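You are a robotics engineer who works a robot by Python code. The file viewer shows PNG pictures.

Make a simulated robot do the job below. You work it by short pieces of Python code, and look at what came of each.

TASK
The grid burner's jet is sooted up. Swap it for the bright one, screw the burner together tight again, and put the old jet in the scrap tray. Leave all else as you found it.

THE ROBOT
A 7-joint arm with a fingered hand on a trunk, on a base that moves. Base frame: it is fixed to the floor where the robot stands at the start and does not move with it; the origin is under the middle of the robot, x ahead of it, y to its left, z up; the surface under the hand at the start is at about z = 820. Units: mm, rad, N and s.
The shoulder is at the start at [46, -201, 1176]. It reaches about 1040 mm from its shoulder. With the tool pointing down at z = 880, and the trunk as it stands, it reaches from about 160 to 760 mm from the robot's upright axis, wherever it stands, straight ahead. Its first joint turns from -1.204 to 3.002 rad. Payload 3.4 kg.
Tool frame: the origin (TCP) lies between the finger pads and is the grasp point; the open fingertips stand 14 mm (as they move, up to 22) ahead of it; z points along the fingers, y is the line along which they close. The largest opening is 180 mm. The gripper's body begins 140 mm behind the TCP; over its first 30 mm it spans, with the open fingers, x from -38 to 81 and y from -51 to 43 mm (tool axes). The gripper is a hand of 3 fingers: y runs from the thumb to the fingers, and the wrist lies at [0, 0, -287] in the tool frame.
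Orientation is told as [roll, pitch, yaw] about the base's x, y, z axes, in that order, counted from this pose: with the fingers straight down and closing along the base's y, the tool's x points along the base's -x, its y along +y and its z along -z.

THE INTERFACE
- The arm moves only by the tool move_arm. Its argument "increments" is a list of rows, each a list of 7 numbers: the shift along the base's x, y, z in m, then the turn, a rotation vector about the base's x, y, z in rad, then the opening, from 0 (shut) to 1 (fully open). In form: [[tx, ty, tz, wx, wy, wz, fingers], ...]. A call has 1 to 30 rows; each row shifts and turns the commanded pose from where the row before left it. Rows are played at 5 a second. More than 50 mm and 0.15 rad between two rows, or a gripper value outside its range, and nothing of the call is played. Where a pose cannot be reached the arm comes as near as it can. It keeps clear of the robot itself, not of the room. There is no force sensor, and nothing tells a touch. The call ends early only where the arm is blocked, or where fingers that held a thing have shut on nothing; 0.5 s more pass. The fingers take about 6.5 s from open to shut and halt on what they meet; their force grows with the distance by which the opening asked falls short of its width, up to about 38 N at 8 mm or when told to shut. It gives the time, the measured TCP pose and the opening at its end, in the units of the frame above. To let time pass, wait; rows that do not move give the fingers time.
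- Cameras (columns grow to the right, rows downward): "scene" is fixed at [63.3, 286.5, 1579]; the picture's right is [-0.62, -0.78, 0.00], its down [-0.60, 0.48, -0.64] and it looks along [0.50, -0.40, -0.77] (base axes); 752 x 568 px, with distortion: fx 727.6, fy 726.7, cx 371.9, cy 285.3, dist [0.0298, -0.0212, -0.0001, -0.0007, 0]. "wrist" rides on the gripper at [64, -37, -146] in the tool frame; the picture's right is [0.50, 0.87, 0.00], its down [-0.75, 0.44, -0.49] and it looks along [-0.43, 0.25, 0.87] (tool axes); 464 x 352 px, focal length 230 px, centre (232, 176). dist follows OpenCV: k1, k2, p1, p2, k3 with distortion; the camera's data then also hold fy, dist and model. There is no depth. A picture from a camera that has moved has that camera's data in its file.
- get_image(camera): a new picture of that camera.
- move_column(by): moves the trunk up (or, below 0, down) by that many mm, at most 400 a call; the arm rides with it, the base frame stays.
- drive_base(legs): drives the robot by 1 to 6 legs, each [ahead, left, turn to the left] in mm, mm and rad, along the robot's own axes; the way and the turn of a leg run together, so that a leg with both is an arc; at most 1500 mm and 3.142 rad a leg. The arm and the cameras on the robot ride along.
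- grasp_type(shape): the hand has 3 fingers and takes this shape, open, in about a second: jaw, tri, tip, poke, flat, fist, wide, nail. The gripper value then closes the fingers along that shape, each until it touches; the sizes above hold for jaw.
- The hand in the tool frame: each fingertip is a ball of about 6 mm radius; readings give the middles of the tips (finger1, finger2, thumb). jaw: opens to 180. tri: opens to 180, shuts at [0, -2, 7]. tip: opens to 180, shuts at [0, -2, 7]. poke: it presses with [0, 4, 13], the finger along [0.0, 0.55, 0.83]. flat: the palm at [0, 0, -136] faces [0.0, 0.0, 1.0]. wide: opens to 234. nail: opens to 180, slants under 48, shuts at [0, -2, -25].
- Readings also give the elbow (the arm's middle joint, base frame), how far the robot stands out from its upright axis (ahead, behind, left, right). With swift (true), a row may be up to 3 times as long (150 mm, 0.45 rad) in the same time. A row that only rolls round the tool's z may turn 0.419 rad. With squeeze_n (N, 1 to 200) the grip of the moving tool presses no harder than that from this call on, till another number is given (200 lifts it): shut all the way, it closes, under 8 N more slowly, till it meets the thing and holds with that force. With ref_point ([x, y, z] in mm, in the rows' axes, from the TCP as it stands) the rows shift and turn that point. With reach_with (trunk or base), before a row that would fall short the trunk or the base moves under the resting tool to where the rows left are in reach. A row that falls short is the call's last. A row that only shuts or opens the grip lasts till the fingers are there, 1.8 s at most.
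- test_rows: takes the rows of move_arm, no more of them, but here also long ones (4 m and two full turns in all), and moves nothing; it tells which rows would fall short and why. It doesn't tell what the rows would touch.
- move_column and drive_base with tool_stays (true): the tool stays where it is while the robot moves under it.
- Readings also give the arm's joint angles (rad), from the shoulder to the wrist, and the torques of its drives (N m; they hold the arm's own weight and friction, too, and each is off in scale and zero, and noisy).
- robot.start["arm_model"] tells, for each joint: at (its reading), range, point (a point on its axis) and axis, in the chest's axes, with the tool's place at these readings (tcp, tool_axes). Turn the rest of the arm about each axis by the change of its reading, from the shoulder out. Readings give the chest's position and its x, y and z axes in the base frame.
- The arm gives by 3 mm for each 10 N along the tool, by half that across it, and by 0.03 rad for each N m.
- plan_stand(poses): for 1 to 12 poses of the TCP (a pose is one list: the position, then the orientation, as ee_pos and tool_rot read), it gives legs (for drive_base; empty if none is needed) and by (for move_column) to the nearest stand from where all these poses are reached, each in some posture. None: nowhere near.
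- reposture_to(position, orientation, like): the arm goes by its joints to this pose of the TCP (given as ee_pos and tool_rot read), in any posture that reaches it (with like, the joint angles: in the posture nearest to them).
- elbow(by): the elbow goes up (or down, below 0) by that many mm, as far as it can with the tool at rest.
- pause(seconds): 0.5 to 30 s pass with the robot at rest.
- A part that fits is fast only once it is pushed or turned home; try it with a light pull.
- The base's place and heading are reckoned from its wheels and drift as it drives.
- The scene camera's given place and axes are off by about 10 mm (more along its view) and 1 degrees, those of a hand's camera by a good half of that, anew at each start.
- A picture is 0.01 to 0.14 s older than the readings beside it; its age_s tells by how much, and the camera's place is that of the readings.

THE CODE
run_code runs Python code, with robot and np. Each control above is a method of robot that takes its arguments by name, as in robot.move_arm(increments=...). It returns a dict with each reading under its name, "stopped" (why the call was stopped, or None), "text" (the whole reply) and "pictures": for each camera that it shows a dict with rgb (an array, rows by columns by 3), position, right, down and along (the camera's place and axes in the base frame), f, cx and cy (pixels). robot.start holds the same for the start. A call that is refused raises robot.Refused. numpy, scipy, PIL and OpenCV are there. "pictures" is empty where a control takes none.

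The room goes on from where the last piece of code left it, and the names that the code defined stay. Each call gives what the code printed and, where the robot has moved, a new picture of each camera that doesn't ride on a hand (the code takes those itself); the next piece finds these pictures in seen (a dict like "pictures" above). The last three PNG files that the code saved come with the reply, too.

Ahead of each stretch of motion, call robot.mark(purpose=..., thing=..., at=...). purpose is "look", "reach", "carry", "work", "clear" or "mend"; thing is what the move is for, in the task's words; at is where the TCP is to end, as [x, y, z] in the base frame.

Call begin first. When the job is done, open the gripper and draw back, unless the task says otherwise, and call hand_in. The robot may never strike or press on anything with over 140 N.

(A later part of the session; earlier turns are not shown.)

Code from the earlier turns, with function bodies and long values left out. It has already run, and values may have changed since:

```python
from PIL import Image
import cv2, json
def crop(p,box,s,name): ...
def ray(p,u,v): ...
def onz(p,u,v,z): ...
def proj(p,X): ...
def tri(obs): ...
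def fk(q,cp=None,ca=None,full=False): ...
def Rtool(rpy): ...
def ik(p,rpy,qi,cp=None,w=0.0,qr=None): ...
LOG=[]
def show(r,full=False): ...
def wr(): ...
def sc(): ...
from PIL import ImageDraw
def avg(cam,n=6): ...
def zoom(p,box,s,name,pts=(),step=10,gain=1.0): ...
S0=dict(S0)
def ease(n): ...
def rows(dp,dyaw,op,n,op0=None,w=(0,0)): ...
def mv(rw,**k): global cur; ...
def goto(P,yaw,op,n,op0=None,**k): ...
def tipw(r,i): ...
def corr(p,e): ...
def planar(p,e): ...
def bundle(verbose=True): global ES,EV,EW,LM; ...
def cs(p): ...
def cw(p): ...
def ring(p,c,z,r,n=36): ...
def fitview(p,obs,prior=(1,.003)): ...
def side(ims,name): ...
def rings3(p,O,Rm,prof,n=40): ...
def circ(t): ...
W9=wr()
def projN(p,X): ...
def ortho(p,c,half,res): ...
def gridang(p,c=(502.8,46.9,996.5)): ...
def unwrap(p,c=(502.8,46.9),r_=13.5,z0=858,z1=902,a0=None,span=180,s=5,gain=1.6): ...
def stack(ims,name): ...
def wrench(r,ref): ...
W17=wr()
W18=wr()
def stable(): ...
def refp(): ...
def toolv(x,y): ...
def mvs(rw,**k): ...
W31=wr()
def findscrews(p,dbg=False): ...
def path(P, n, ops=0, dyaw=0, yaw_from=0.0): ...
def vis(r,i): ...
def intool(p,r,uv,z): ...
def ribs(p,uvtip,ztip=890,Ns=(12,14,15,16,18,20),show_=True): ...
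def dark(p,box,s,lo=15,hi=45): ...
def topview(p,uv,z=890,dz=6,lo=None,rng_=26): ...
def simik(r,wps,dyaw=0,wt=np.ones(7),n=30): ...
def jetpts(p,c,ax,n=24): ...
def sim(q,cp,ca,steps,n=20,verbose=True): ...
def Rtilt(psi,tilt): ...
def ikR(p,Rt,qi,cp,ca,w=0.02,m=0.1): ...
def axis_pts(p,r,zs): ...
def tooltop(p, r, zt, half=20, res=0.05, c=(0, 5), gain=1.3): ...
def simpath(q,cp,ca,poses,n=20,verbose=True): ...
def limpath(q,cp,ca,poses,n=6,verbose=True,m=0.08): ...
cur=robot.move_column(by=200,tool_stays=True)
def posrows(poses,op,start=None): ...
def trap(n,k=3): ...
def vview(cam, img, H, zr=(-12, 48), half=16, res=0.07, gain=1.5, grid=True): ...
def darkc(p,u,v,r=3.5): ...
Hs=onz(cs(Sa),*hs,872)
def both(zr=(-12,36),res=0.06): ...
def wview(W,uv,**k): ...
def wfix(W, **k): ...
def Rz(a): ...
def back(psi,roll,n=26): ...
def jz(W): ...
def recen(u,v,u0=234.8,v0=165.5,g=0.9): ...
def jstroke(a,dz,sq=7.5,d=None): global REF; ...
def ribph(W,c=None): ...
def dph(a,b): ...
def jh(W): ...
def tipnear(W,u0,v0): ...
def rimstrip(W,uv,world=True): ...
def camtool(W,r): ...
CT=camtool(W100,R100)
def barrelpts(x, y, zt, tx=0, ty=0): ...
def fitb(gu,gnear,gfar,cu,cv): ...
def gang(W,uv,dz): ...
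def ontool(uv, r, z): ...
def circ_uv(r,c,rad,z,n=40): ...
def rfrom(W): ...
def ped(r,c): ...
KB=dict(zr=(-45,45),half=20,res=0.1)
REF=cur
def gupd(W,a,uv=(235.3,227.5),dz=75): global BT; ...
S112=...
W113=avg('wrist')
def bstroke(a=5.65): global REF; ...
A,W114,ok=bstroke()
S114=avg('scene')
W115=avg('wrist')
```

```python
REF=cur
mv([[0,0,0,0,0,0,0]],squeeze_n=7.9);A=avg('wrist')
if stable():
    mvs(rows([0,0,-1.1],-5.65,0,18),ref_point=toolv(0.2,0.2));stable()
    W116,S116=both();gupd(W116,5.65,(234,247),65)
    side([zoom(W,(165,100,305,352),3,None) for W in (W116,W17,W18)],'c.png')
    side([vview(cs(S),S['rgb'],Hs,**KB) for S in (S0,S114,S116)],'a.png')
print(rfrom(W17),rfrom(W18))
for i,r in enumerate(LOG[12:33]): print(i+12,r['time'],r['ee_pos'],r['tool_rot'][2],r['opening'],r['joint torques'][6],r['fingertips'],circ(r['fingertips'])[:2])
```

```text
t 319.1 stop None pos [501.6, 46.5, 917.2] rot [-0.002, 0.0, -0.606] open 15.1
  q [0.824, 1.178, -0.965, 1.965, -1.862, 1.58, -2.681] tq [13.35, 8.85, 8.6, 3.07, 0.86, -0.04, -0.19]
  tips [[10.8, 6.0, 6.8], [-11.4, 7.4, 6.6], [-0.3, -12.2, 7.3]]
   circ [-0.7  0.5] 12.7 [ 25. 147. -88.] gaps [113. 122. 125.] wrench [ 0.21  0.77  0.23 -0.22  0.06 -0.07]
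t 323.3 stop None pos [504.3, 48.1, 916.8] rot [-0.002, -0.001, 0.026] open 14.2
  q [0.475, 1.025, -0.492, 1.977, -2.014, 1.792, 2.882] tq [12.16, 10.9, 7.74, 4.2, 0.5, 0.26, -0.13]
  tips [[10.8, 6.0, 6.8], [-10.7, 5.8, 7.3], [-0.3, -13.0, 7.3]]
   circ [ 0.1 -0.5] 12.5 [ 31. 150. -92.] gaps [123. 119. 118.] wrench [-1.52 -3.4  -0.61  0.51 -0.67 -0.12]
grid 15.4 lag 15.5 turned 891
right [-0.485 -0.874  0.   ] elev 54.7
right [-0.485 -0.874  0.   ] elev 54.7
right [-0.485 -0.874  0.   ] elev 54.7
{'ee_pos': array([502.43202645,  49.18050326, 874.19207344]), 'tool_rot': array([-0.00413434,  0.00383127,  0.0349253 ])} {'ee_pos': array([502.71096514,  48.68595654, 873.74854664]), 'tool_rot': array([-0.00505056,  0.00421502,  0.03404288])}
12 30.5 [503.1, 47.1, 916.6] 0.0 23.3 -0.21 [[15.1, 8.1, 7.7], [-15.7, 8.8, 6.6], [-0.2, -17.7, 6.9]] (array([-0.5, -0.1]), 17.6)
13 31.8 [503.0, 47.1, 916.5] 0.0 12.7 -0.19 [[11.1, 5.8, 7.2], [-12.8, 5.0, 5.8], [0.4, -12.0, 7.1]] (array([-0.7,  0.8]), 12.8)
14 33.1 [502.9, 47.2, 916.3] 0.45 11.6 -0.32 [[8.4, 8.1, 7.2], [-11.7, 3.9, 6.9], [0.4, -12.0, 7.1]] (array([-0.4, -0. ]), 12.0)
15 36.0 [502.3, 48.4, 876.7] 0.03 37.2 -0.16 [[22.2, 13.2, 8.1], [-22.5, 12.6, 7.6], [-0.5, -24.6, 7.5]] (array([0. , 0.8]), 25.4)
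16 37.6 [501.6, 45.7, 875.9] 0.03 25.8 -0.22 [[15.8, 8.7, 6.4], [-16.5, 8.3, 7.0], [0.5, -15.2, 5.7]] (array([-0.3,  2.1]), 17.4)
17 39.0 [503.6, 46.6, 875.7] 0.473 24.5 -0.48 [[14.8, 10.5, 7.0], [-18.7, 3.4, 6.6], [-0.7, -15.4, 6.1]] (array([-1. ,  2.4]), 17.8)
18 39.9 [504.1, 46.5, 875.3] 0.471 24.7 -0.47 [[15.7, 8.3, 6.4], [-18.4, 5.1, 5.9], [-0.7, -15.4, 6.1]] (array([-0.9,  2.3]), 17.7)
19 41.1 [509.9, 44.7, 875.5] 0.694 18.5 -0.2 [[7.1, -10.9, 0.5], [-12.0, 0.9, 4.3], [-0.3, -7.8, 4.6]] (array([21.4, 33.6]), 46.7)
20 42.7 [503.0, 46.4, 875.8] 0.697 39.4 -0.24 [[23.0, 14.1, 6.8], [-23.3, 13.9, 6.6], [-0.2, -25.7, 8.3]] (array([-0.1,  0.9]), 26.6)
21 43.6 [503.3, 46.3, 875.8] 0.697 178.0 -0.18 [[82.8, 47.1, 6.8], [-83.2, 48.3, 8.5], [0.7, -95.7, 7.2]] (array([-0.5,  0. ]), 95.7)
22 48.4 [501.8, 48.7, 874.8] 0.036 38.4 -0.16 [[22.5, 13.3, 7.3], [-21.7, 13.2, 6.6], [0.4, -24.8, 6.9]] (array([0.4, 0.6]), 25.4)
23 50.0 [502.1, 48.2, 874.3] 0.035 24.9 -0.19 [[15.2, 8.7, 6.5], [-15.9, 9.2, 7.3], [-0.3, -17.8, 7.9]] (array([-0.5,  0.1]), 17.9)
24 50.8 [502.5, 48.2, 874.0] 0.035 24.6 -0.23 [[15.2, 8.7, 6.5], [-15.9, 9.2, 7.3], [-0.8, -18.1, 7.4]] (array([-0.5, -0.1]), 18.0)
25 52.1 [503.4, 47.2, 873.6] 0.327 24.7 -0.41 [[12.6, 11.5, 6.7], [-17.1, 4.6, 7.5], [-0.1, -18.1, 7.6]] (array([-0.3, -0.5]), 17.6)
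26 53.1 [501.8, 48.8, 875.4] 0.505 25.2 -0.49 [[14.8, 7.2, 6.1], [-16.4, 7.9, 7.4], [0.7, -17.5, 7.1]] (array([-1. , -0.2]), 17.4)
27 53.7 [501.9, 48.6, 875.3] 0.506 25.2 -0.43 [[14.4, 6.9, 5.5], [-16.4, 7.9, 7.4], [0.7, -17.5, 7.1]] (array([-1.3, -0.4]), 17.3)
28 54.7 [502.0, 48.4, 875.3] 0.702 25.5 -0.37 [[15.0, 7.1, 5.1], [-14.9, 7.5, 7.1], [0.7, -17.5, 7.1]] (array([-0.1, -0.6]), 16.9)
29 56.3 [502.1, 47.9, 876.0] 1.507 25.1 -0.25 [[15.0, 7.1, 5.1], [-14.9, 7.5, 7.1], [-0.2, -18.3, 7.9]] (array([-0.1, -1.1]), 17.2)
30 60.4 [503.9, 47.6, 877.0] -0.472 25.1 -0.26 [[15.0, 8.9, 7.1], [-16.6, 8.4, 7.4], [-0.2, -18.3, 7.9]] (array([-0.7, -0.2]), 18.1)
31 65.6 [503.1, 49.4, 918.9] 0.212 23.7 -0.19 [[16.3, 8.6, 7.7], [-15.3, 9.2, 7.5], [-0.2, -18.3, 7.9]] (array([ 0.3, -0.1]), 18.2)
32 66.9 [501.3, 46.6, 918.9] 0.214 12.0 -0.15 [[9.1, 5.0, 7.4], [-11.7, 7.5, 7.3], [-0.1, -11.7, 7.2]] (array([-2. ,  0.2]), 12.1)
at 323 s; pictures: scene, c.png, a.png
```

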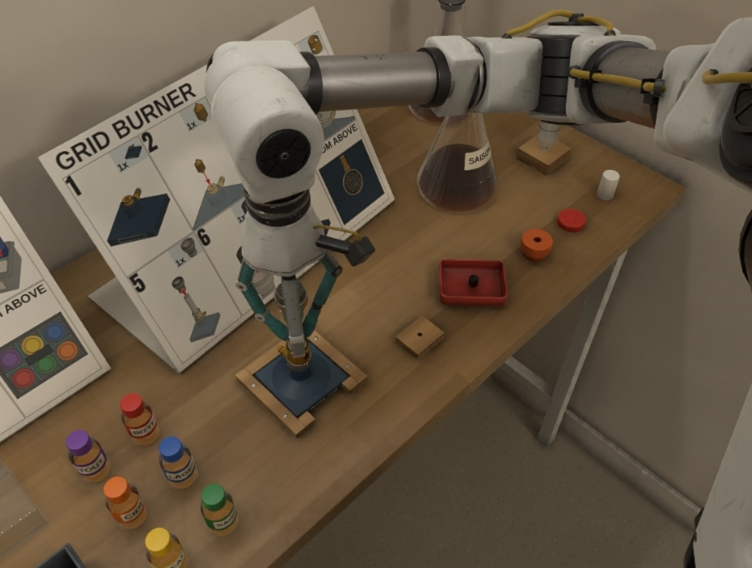

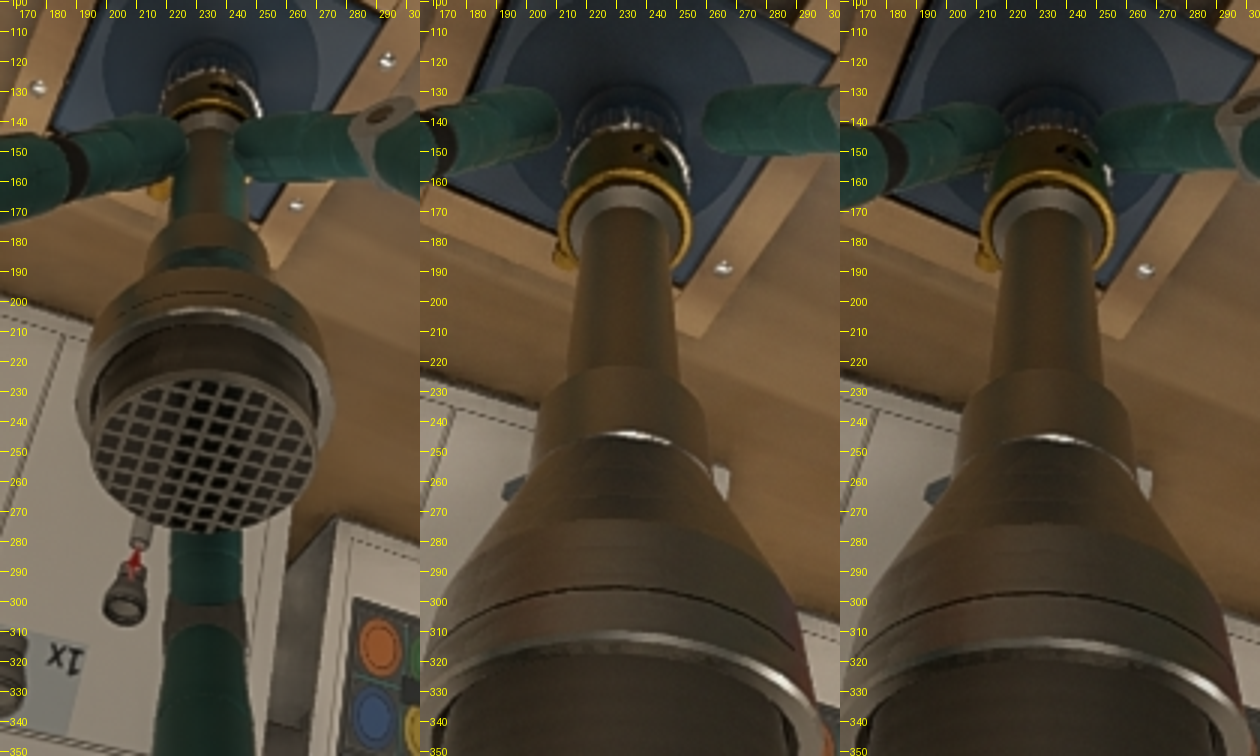

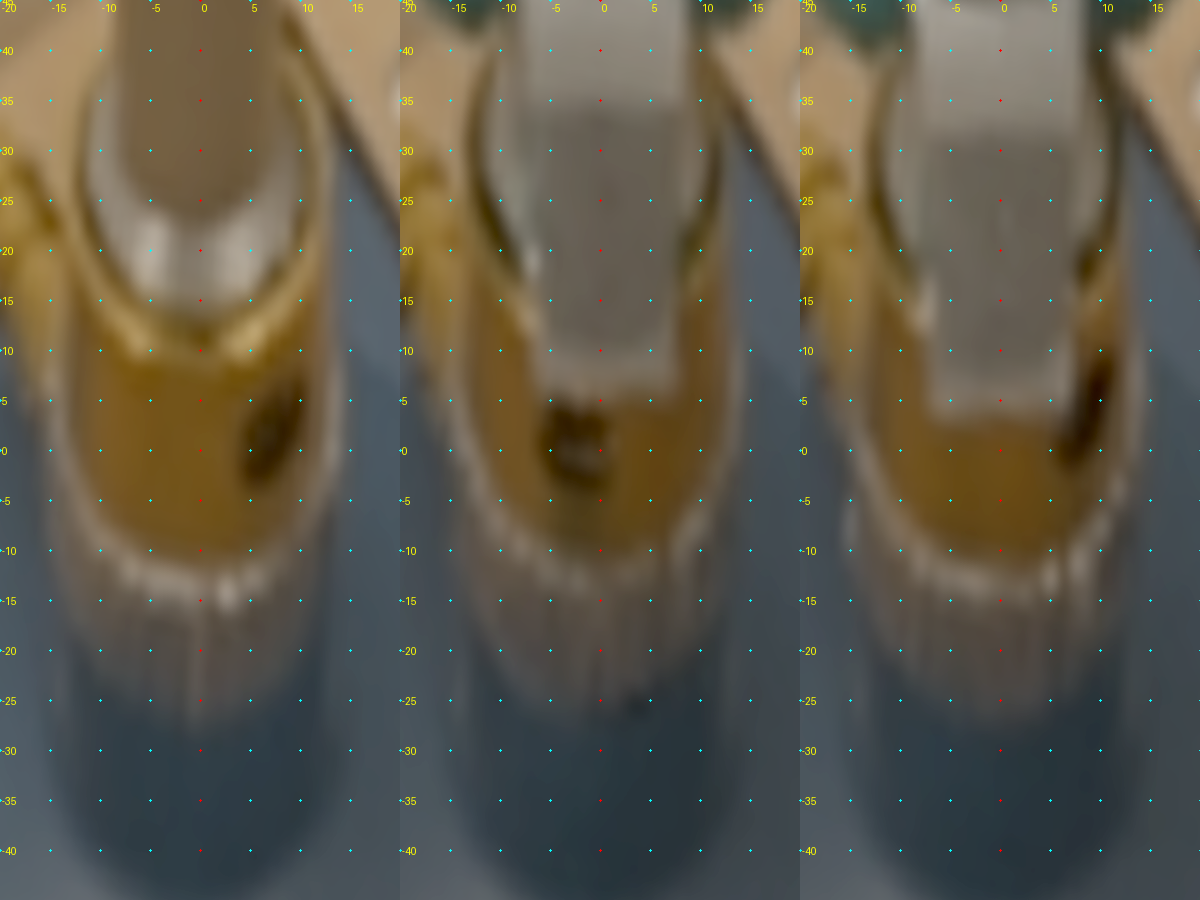

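```python
robot.mark(purpose='reach',thing="burner barrel's knurled ring",at=[503,47.5,874.5])
n=30;s=trap(n-1);ds=np.diff(np.r_[0,s]);rw=[[0,0,0,0,0,0,38/180]]+[[0,0,-0.0418*d,0,0,3.88*d,38/180] for d in ds]
mvs([[float(x) for x in r_] for r_ in rw]);print(cur['elbow'])
W117,S117=both();R117=cur
side([zoom(W,(175,110,295,352),3.6,None,pts=[(234.3,v) for v in range(110,352,10)]) for W in (W17,W117)],'c.png')
side([zoom(S,(230,260,375,440),4,None,step=20) for S in (S0,S117)],'a.png')
```

```text
t 330.8 stop None pos [503.8, 47.6, 876.1] rot [-0.01, -0.003, -2.379] open 38.9
  q [0.691, 1.143, -0.904, 1.922, -1.936, 1.527, -0.944] tq [13.52, 10.31, 8.07, 4.0, 0.88, -0.13, -0.22]
  tips [[21.7, 11.3, 7.8], [-21.7, 13.0, 7.0], [-0.1, -25.4, 7.5]]
[470.0, -306.1, 1192.9]
at 331 s; pictures: scene, c.png, a.png
```

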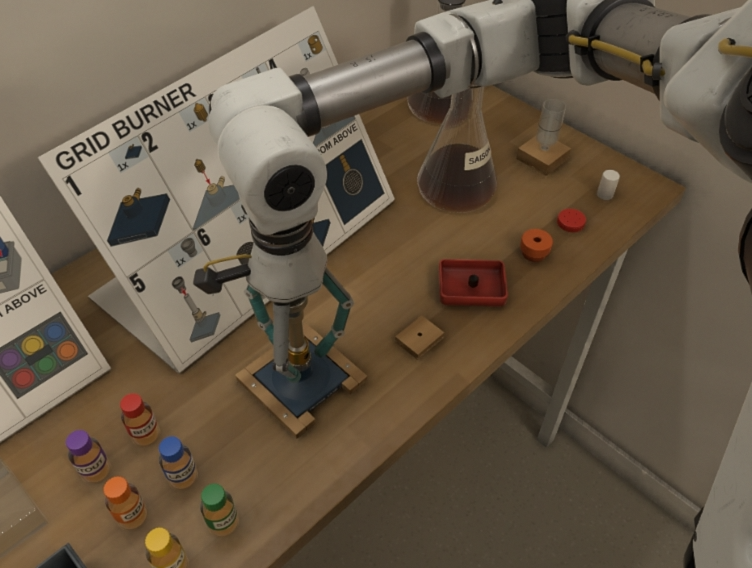

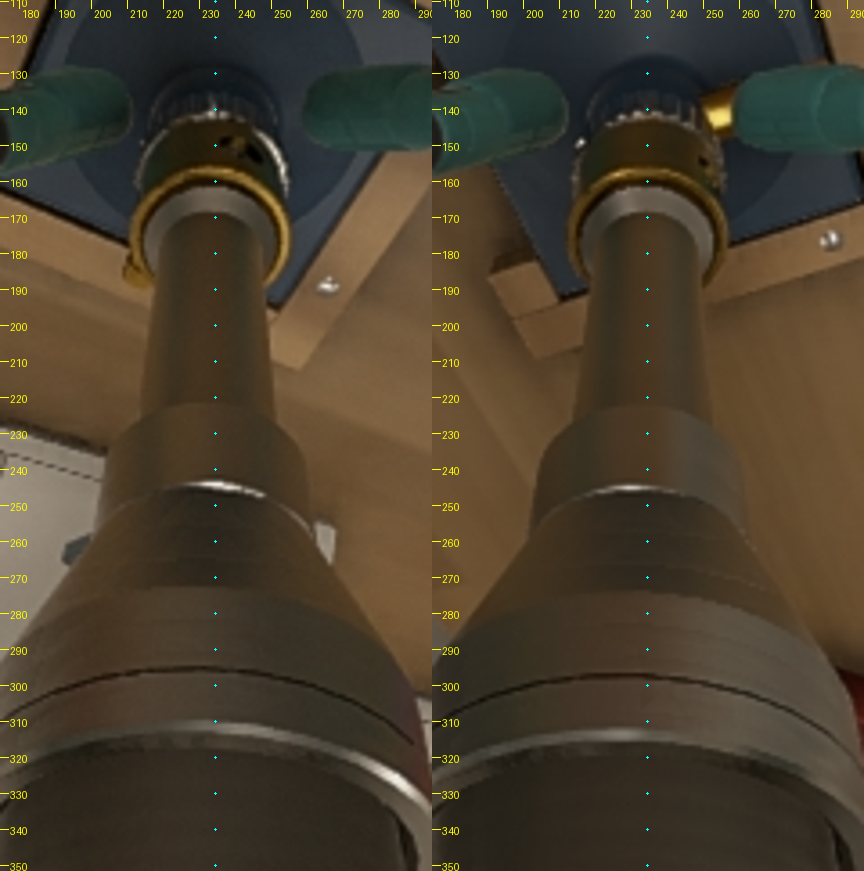

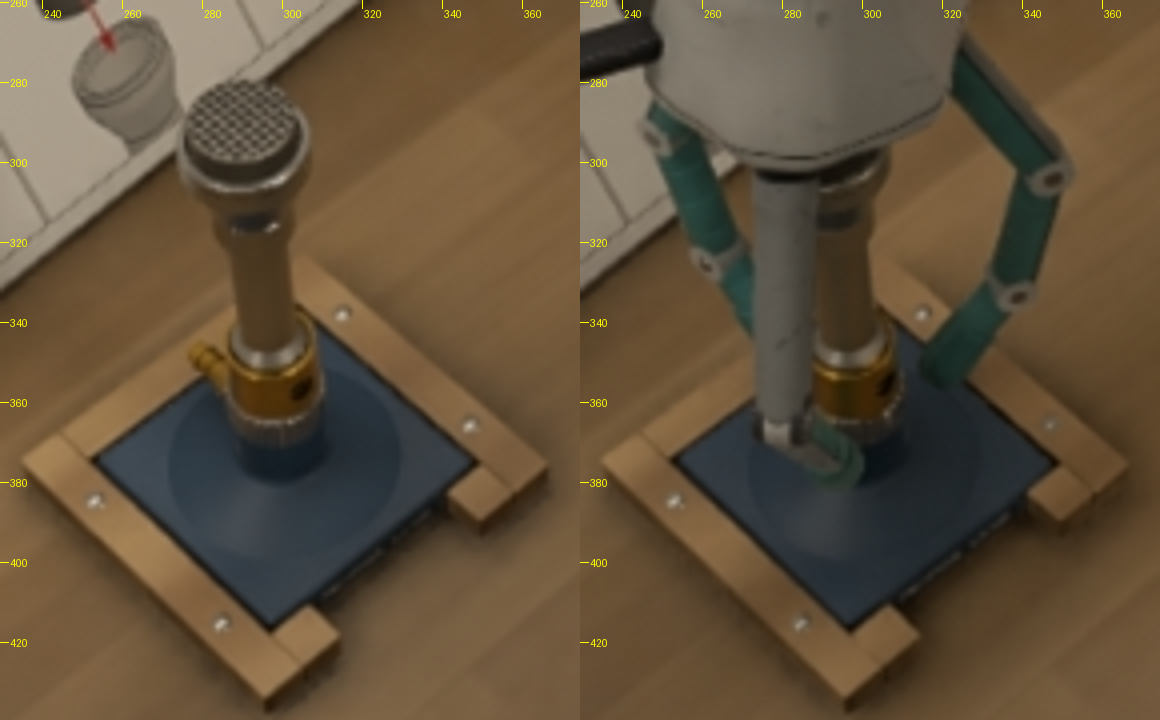

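```python
robot.mark(purpose='work',thing='burner barrel (screw it tight)',at=[503,47.5,874])
REF=cur
d=np.array(toolv(0.3,0.75))
mv([[*map(float,d/1000),0,0,0,35/180],[0,0,0,0,0,0,0]],squeeze_n=11)
W118=avg('wrist');ims=[W118]
def rz(W): return zoom(W,(200,120,270,200),5,None,gain=1.5)
if stable():
    mvs(rows([0,0,-0.3],-0.6,0,6),ref_point=toolv(-0.3,-0.8));stable();ims.append(avg('wrist'))
side([rz(W) for W in [W18]+ims],'c.png')
S118=avg('scene');side([zoom(S,(230,300,375,440),4,None,step=20) for S in (S117,S118)],'a.png')
```

```text
t 332.3 stop None pos [504.1, 47.9, 875.7] rot [-0.008, -0.003, -2.381] open 26.8
  q [0.691, 1.141, -0.904, 1.92, -1.936, 1.527, -0.944] tq [14.07, 10.19, 9.0, 3.59, 0.65, -0.16, -0.22]
  tips [[15.0, 8.5, 6.1], [-16.3, 8.8, 6.9], [0.3, -17.6, 6.2]]
   circ [-0.7  0.2] 17.8 [ 28. 151. -87.] gaps [115. 123. 122.] wrench [ 1.27  0.93  0.9  -0.26  0.07  0.  ]
t 334.1 stop None pos [504.3, 48.1, 874.5] rot [-0.001, -0.005, -2.976] open 27.0
  q [0.653, 1.131, -0.853, 1.922, -1.95, 1.548, -0.356] tq [13.62, 10.54, 7.97, 3.31, 0.42, 0.35, -0.13]
  tips [[15.9, 8.6, 6.3], [-15.5, 9.1, 6.8], [0.3, -17.6, 6.2]]
   circ [0.1 0.3] 17.9 [ 28. 150. -89.] gaps [117. 122. 121.] wrench [ 0.85 -0.03 -0.37 -0.49 -0.08 -0.09]
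at 334 s; pictures: scene, c.png, a.png
```

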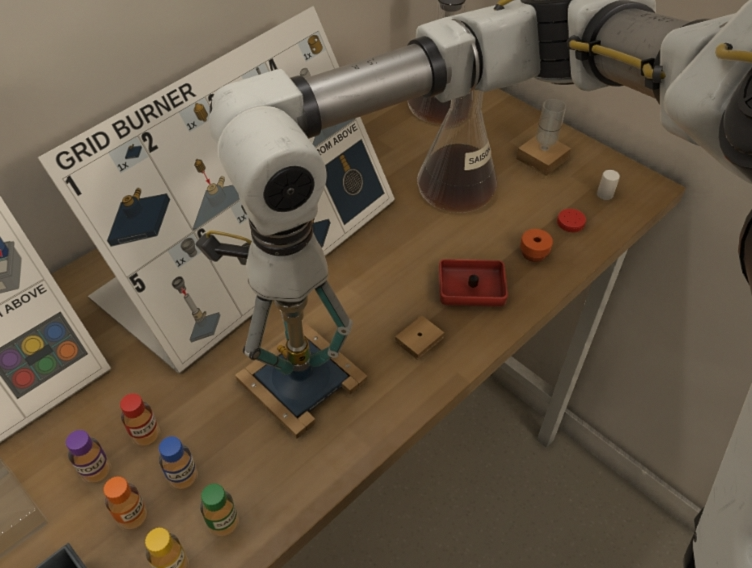

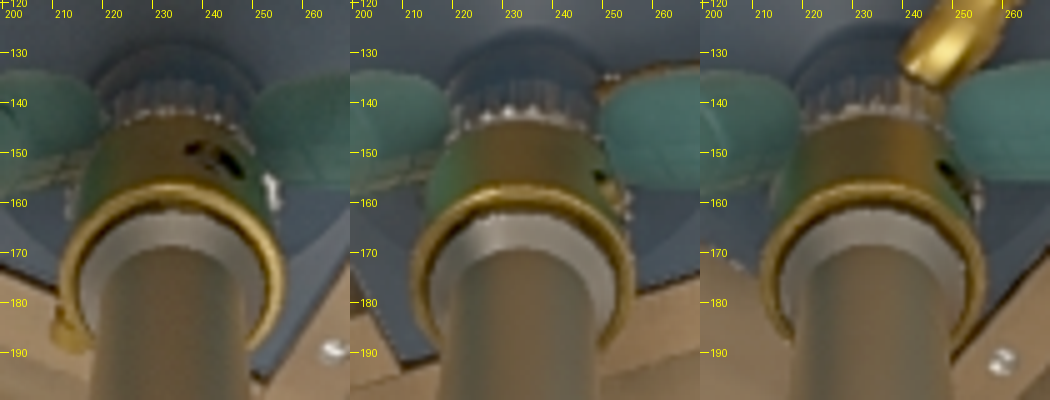

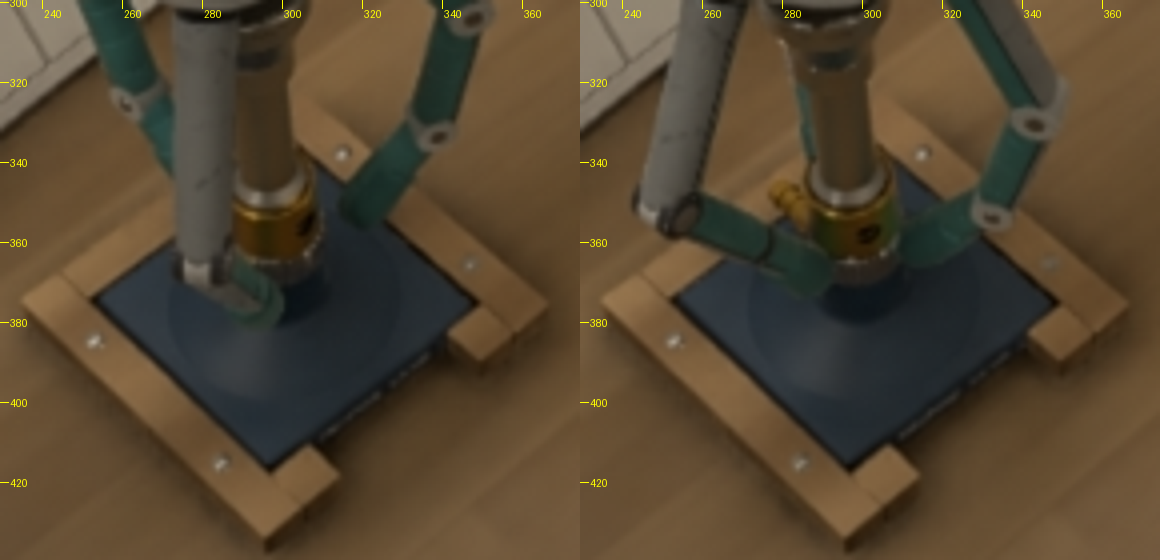

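```python
mvs(rows([0,0,-0.4],-2.0,0,9),ref_point=toolv(-0.3,-0.8));stable()
W119,S119=both()
side([rz(W) for W in ims+[W119]],'c.png')
side([zoom(S,(230,300,375,440),4,None,step=20) for S in (S0,S119)],'a.png')
```

```text
t 336.4 stop None pos [503.9, 48.2, 874.3] rot [0.001, -0.005, 1.308] open 26.7
  q [0.506, 1.073, -0.658, 1.937, -2.018, 1.63, 1.613] tq [12.05, 9.61, 7.78, 5.52, 1.51, 0.17, -0.17]
  tips [[16.0, 8.6, 7.5], [-15.5, 9.1, 6.8], [0.3, -17.6, 6.2]]
   circ [0.1 0.3] 17.9 [ 28. 151. -89.] gaps [117. 123. 120.] wrench [-3.71 -0.71  1.08  0.05 -0.42 -0.05]
at 336 s; pictures: scene, c.png, a.png
```

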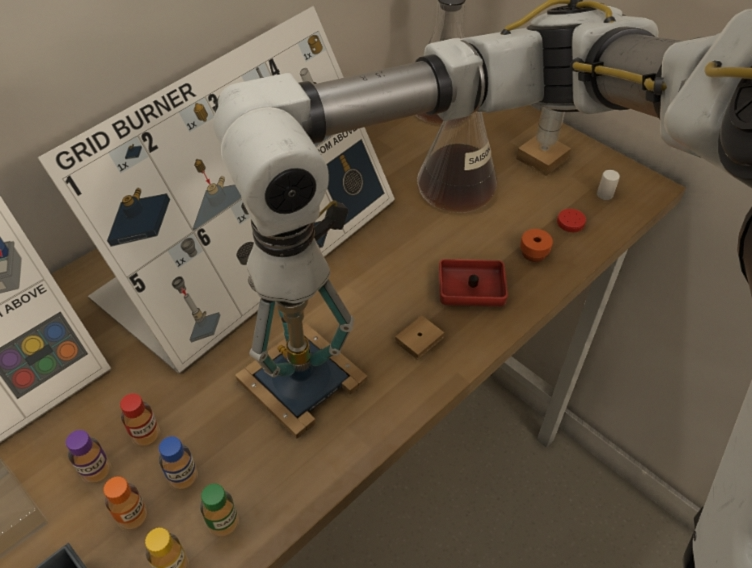

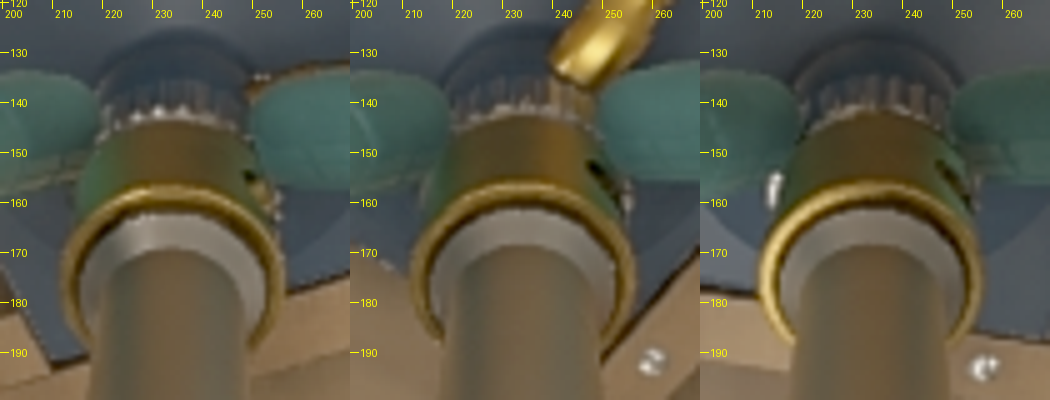

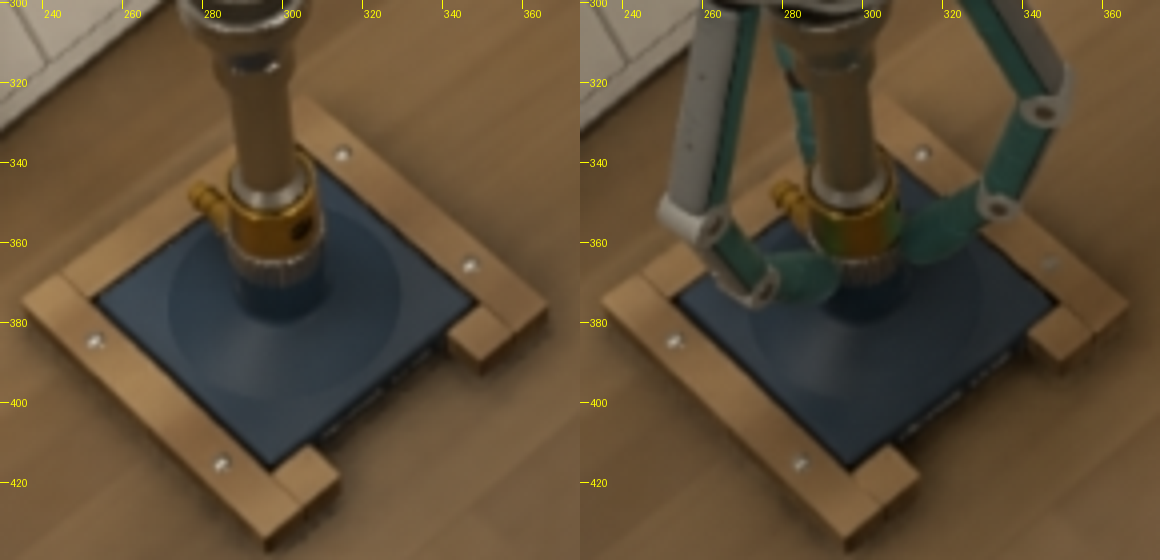

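```python
REF=cur;ims=[W119];sims=[S0]
for a,sq in ((0.42,16),(0.2,19),(0.18,22)):
    mv(rows([0,0,-0.1],-a,0,4 if a>0.3 else 2),ref_point=toolv(-0.3,-0.8),squeeze_n=sq);ok=stable()
    W,S=both();ims.append(W);sims.append(S)
    if not ok or cur['joint torques'][6]>0.15: break
side([rz(W) for W in ims],'c.png')
side([vview(cs(S),S['rgb'],Hs,zr=(-35,35),half=18,res=0.1) for S in sims],'a.png')
```

```text
t 337.7 stop None pos [503.9, 47.1, 873.9] rot [-0.006, -0.001, 0.886] open 26.5
  q [0.476, 1.049, -0.613, 1.941, -2.044, 1.665, 2.028] tq [12.91, 9.56, 7.14, 5.48, 1.54, 0.24, -0.09]
  tips [[14.6, 7.4, 7.2], [-15.5, 9.1, 6.8], [0.3, -17.6, 6.2]]
   circ [-0.9 -0.3] 17.3 [ 26. 147. -86.] gaps [112. 121. 127.] wrench [-0.32  0.36 -0.04 -0.16 -0.04 -0.08]
t 338.7 stop None pos [504.1, 46.9, 873.8] rot [-0.007, -0.001, 0.684] open 26.4
  q [0.461, 1.037, -0.588, 1.939, -2.053, 1.681, 2.22] tq [11.51, 9.49, 6.87, 5.31, 1.69, 0.34, -0.05]
  tips [[16.1, 6.9, 4.9], [-13.7, 11.0, 5.8], [1.0, -17.5, 6.1]]
   circ [-0.  0.] 17.5 [ 23. 141. -87.] gaps [110. 118. 132.] wrench [-0.84 -0.35 -1.25 -0.01  0.05 -0.12]
t 339.6 stop None pos [504.1, 47.1, 873.6] rot [-0.002, -0.004, 0.513] open 26.9
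  q [0.443, 1.028, -0.564, 1.941, -2.061, 1.686, 2.386] tq [12.43, 9.09, 8.01, 5.58, 1.4, -0.34, 0.04]
  tips [[16.1, 6.9, 4.9], [-13.7, 11.0, 5.8], [1.0, -17.5, 6.1]]
   circ [-0.  0.] 17.5 [ 23. 141. -87.] gaps [110. 118. 132.] wrench [ 0.16  1.59 -0.61  0.03 -0.11 -0.21]
right [-0.485 -0.874  0.   ] elev 54.7
right [-0.485 -0.874  0.   ] elev 54.7
right [-0.485 -0.874  0.   ] elev 54.7
right [-0.485 -0.874  0.   ] elev 54.7
at 340 s; pictures: scene, c.png, a.png
```

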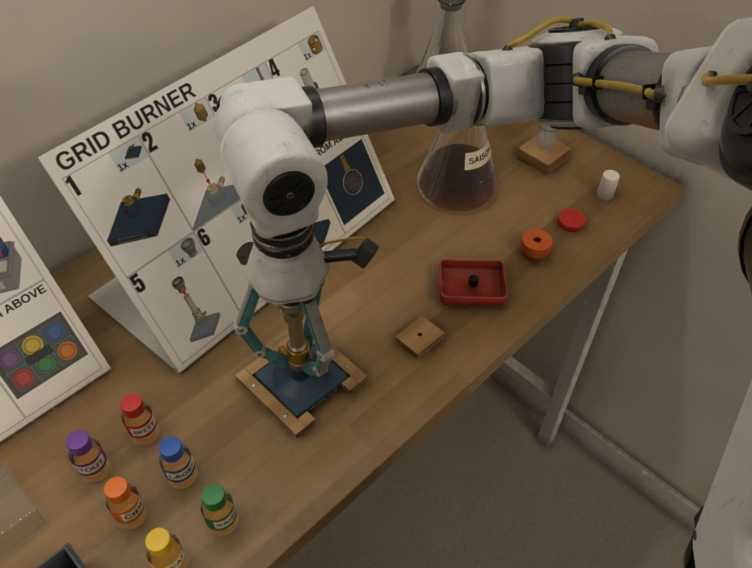

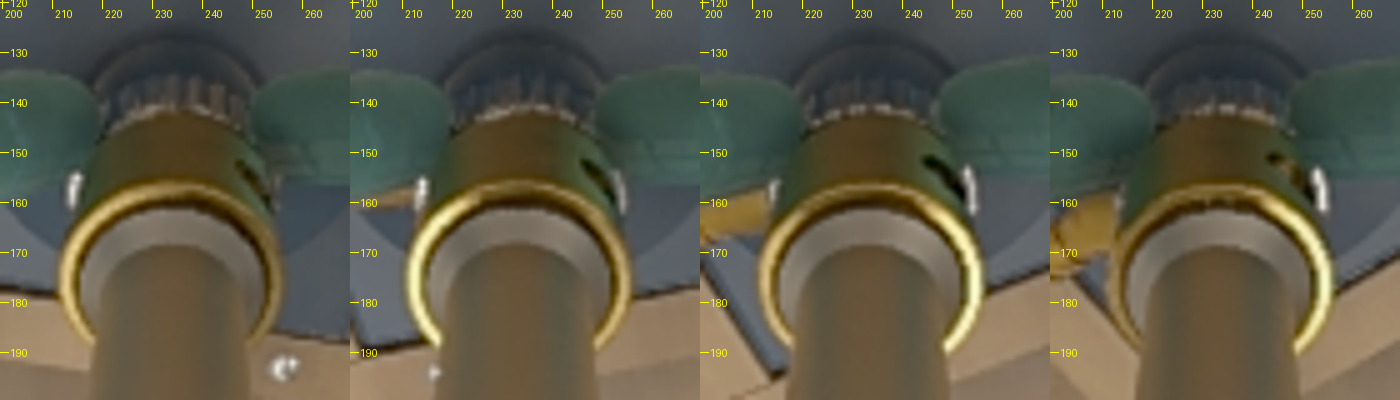

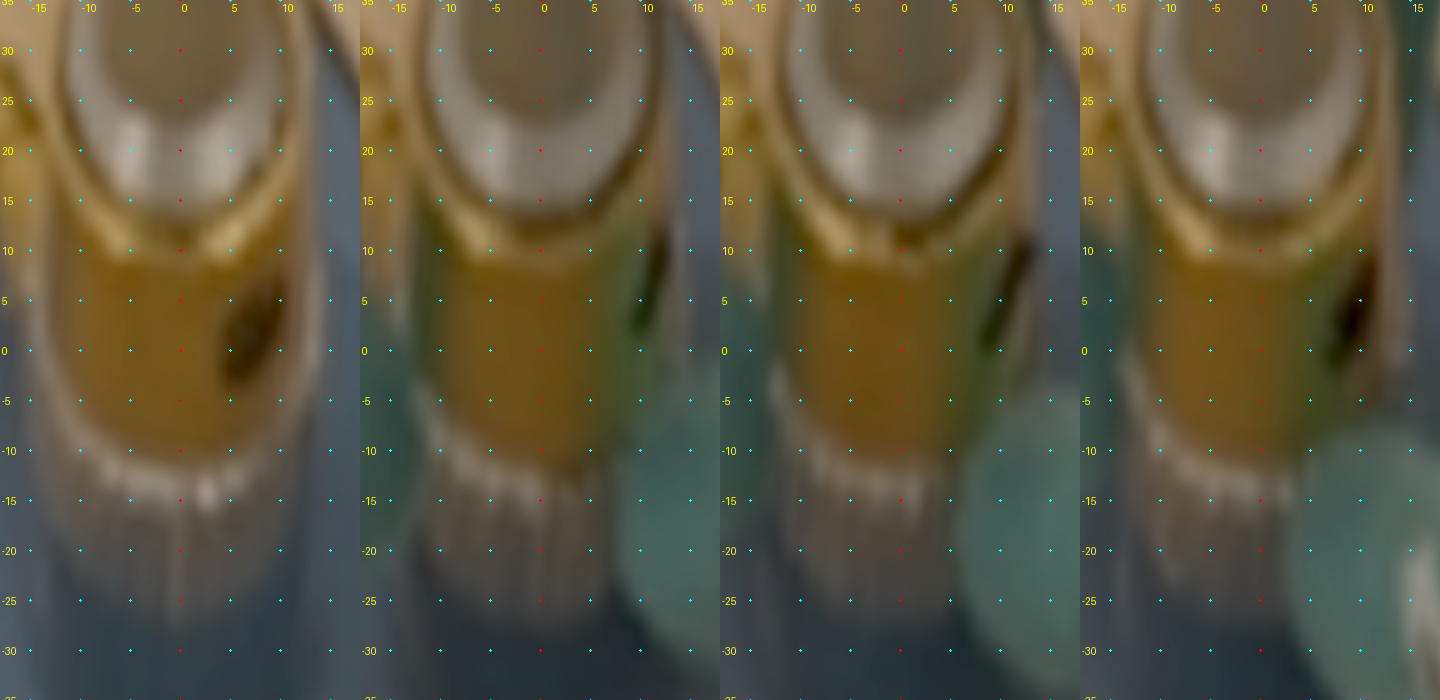

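```python
ims=ims[-1:];sims=[S0,sims[-1]]
for a,sq in ((0.15,24),(0.13,24)):
    mv(rows([0,0,-0.05],-a,0,2),ref_point=toolv(-0.3,-0.8),squeeze_n=sq);ok=stable()
    W,S=both();ims.append(W);sims.append(S)
    if not ok or cur['joint torques'][6]>0.24: break
side([rz(W) for W in ims+[W18]],'c.png')
side([vview(cs(S),S['rgb'],Hs,zr=(-35,35),half=18,res=0.1) for S in sims],'a.png')
def collarstrip(W):
    r=rfrom(W);Rt=Rtool(r['tool_rot']);A,Z=np.meshgrid(np.radians(np.arange(130,250,0.12)),np.arange(-22,12,0.2))
    P=np.stack([12.9*np.cos(A),12.9*np.sin(A),0*A],-1)@Rt+np.stack([0*Z-0.3,0*Z-0.3,Z],-1);q_=projN(CT,P).astype(np.float32)
    I=Image.fromarray((255*(cv2.remap(W['rgb'],q_[...,0],q_[...,1],cv2.INTER_CUBIC)/255.)**.65).astype(np.uint8));D=ImageDraw.Draw(I)
    for k in range(130,250,10): x=(k-130)/.12;D.line([x,0,x,8],fill='cyan');D.text((x+2,8),str(k),fill='cyan')
    return I
stack([collarstrip(W) for W in [W17]+ims],'b.png')
```

```text
t 340.5 stop None pos [504.1, 47.1, 873.5] rot [-0.005, -0.001, 0.365] open 27.1
  q [0.433, 1.016, -0.546, 1.937, -2.068, 1.703, 2.525] tq [12.33, 9.07, 7.98, 5.11, 1.48, -0.24, 0.12]
  tips [[14.6, 7.5, 6.5], [-13.7, 11.0, 5.8], [1.0, -17.5, 6.1]]
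   circ [-0.7 -0.4] 17.2 [ 27. 139. -84.] gaps [111. 112. 137.] wrench [ 0.5   1.53 -0.84 -0.02  0.11 -0.29]
t 341.4 stop None pos [504.2, 47.3, 873.5] rot [-0.003, -0.003, 0.235] open 27.0
  q [0.419, 1.011, -0.527, 1.941, -2.075, 1.709, 2.649] tq [12.53, 9.5, 7.56, 5.26, 1.45, -0.24, 0.16]
  tips [[15.7, 8.1, 5.5], [-14.4, 9.6, 5.2], [0.3, -18.4, 6.4]]
   circ [ 0.2 -0.6] 17.8 [ 29. 145. -90.] gaps [119. 116. 125.] wrench [ 0.18  0.98 -0.95  0.1  -0.01 -0.33]
right [-0.485 -0.874  0.   ] elev 54.7
right [-0.485 -0.874  0.   ] elev 54.7
right [-0.485 -0.874  0.   ] elev 54.7
right [-0.485 -0.874  0.   ] elev 54.7
at 341 s; pictures: scene, c.png, a.png, b.png
```

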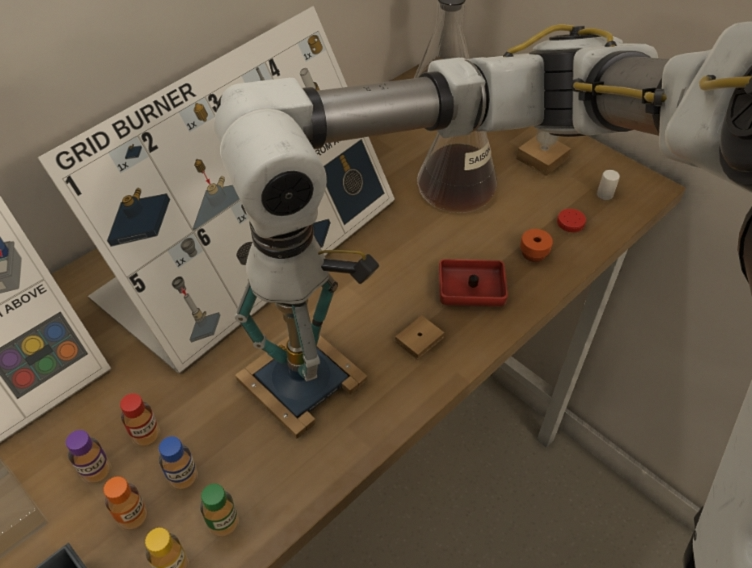

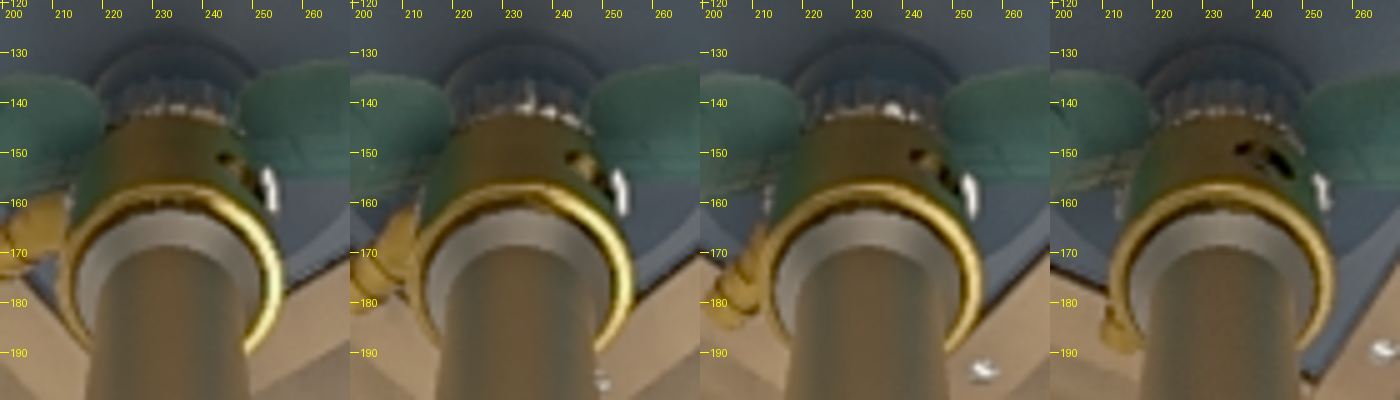

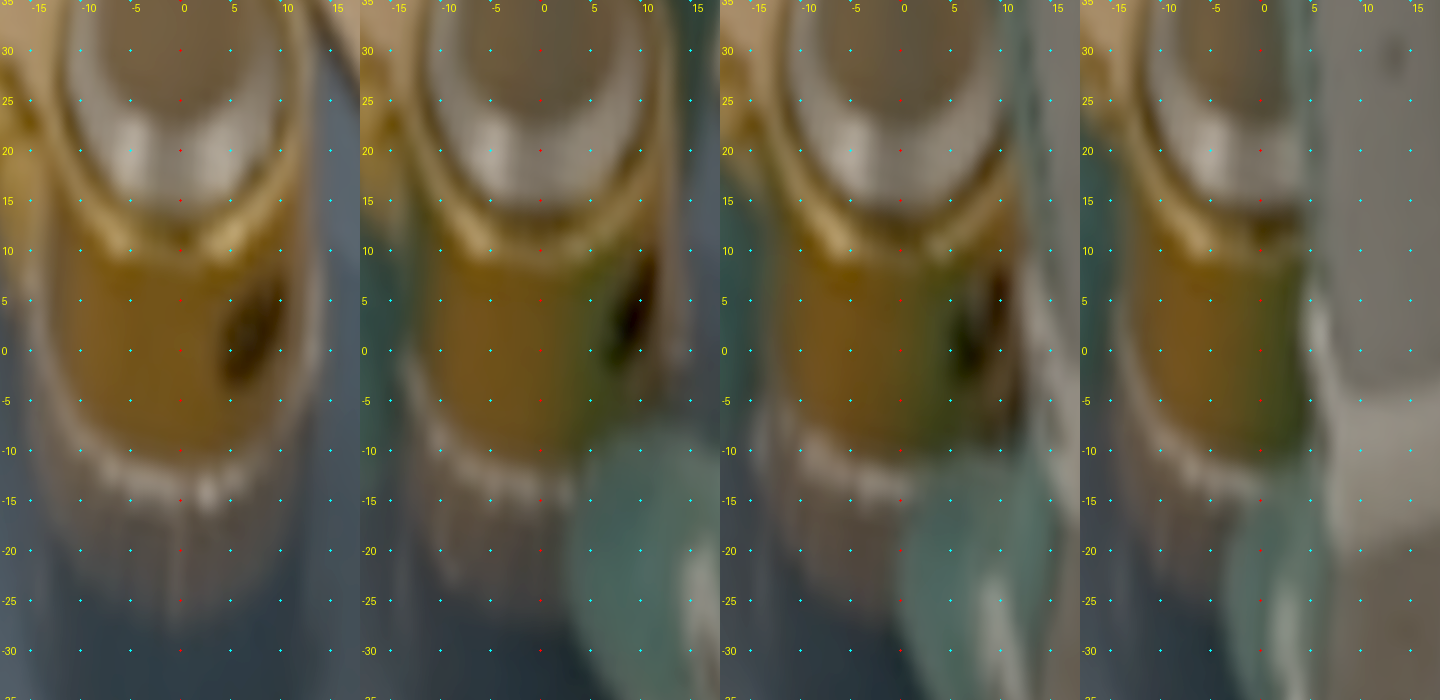

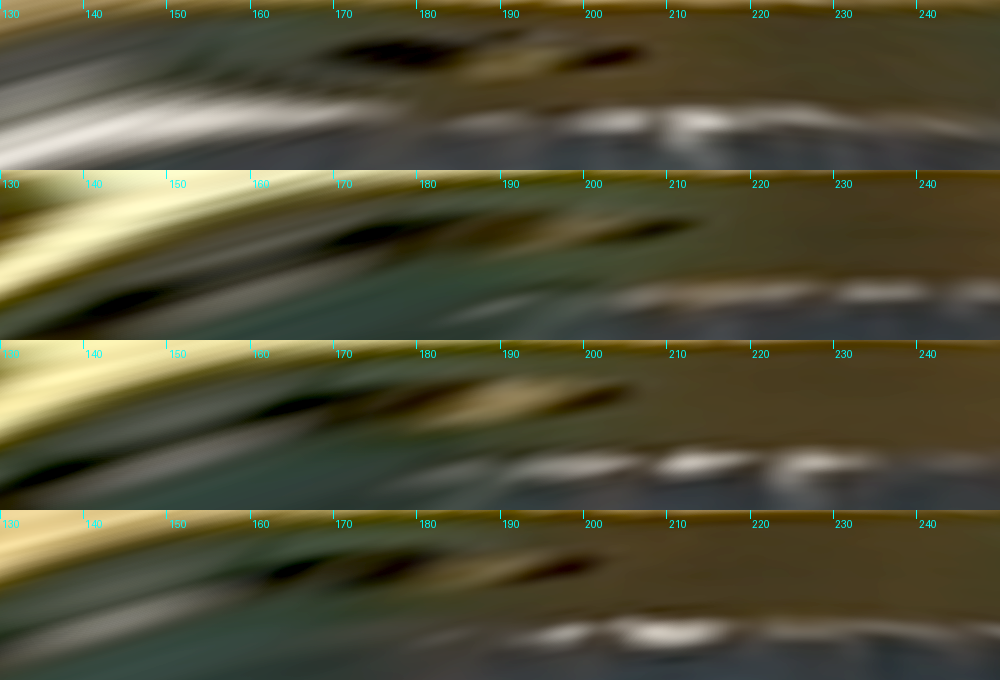

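```python
mv(rows([0,0,-0.05],-0.14,0,2),ref_point=toolv(-0.3,-0.8),squeeze_n=24);ok=stable()
W,S=both();ims.append(W);W120,S120=W,S
side([rz(W) for W in ims],'c.png')
stack([collarstrip(W) for W in [W17]+ims],'b.png')
side([zoom(S,(230,300,375,440),4,None,step=20) for S in (S0,S120)],'a.png')
```

```text
t 342.5 stop None pos [501.3, 48.9, 875.4] rot [-0.004, 0.003, 0.098] open 27.0
  q [0.412, 0.995, -0.51, 1.936, -2.08, 1.726, 2.779] tq [14.39, 10.28, 9.77, 4.55, 0.22, -0.96, 0.1]
  tips [[13.8, 5.7, 6.5], [-15.9, 10.3, 6.5], [0.3, -18.4, 6.4]]
   circ [-2.4 -1. ] 17.6 [ 22. 140. -81.] gaps [103. 118. 139.] wrench [ 4.91  2.6  -0.24  0.03 -0.05 -0.27]
at 342 s; pictures: scene, c.png, b.png, a.png
```

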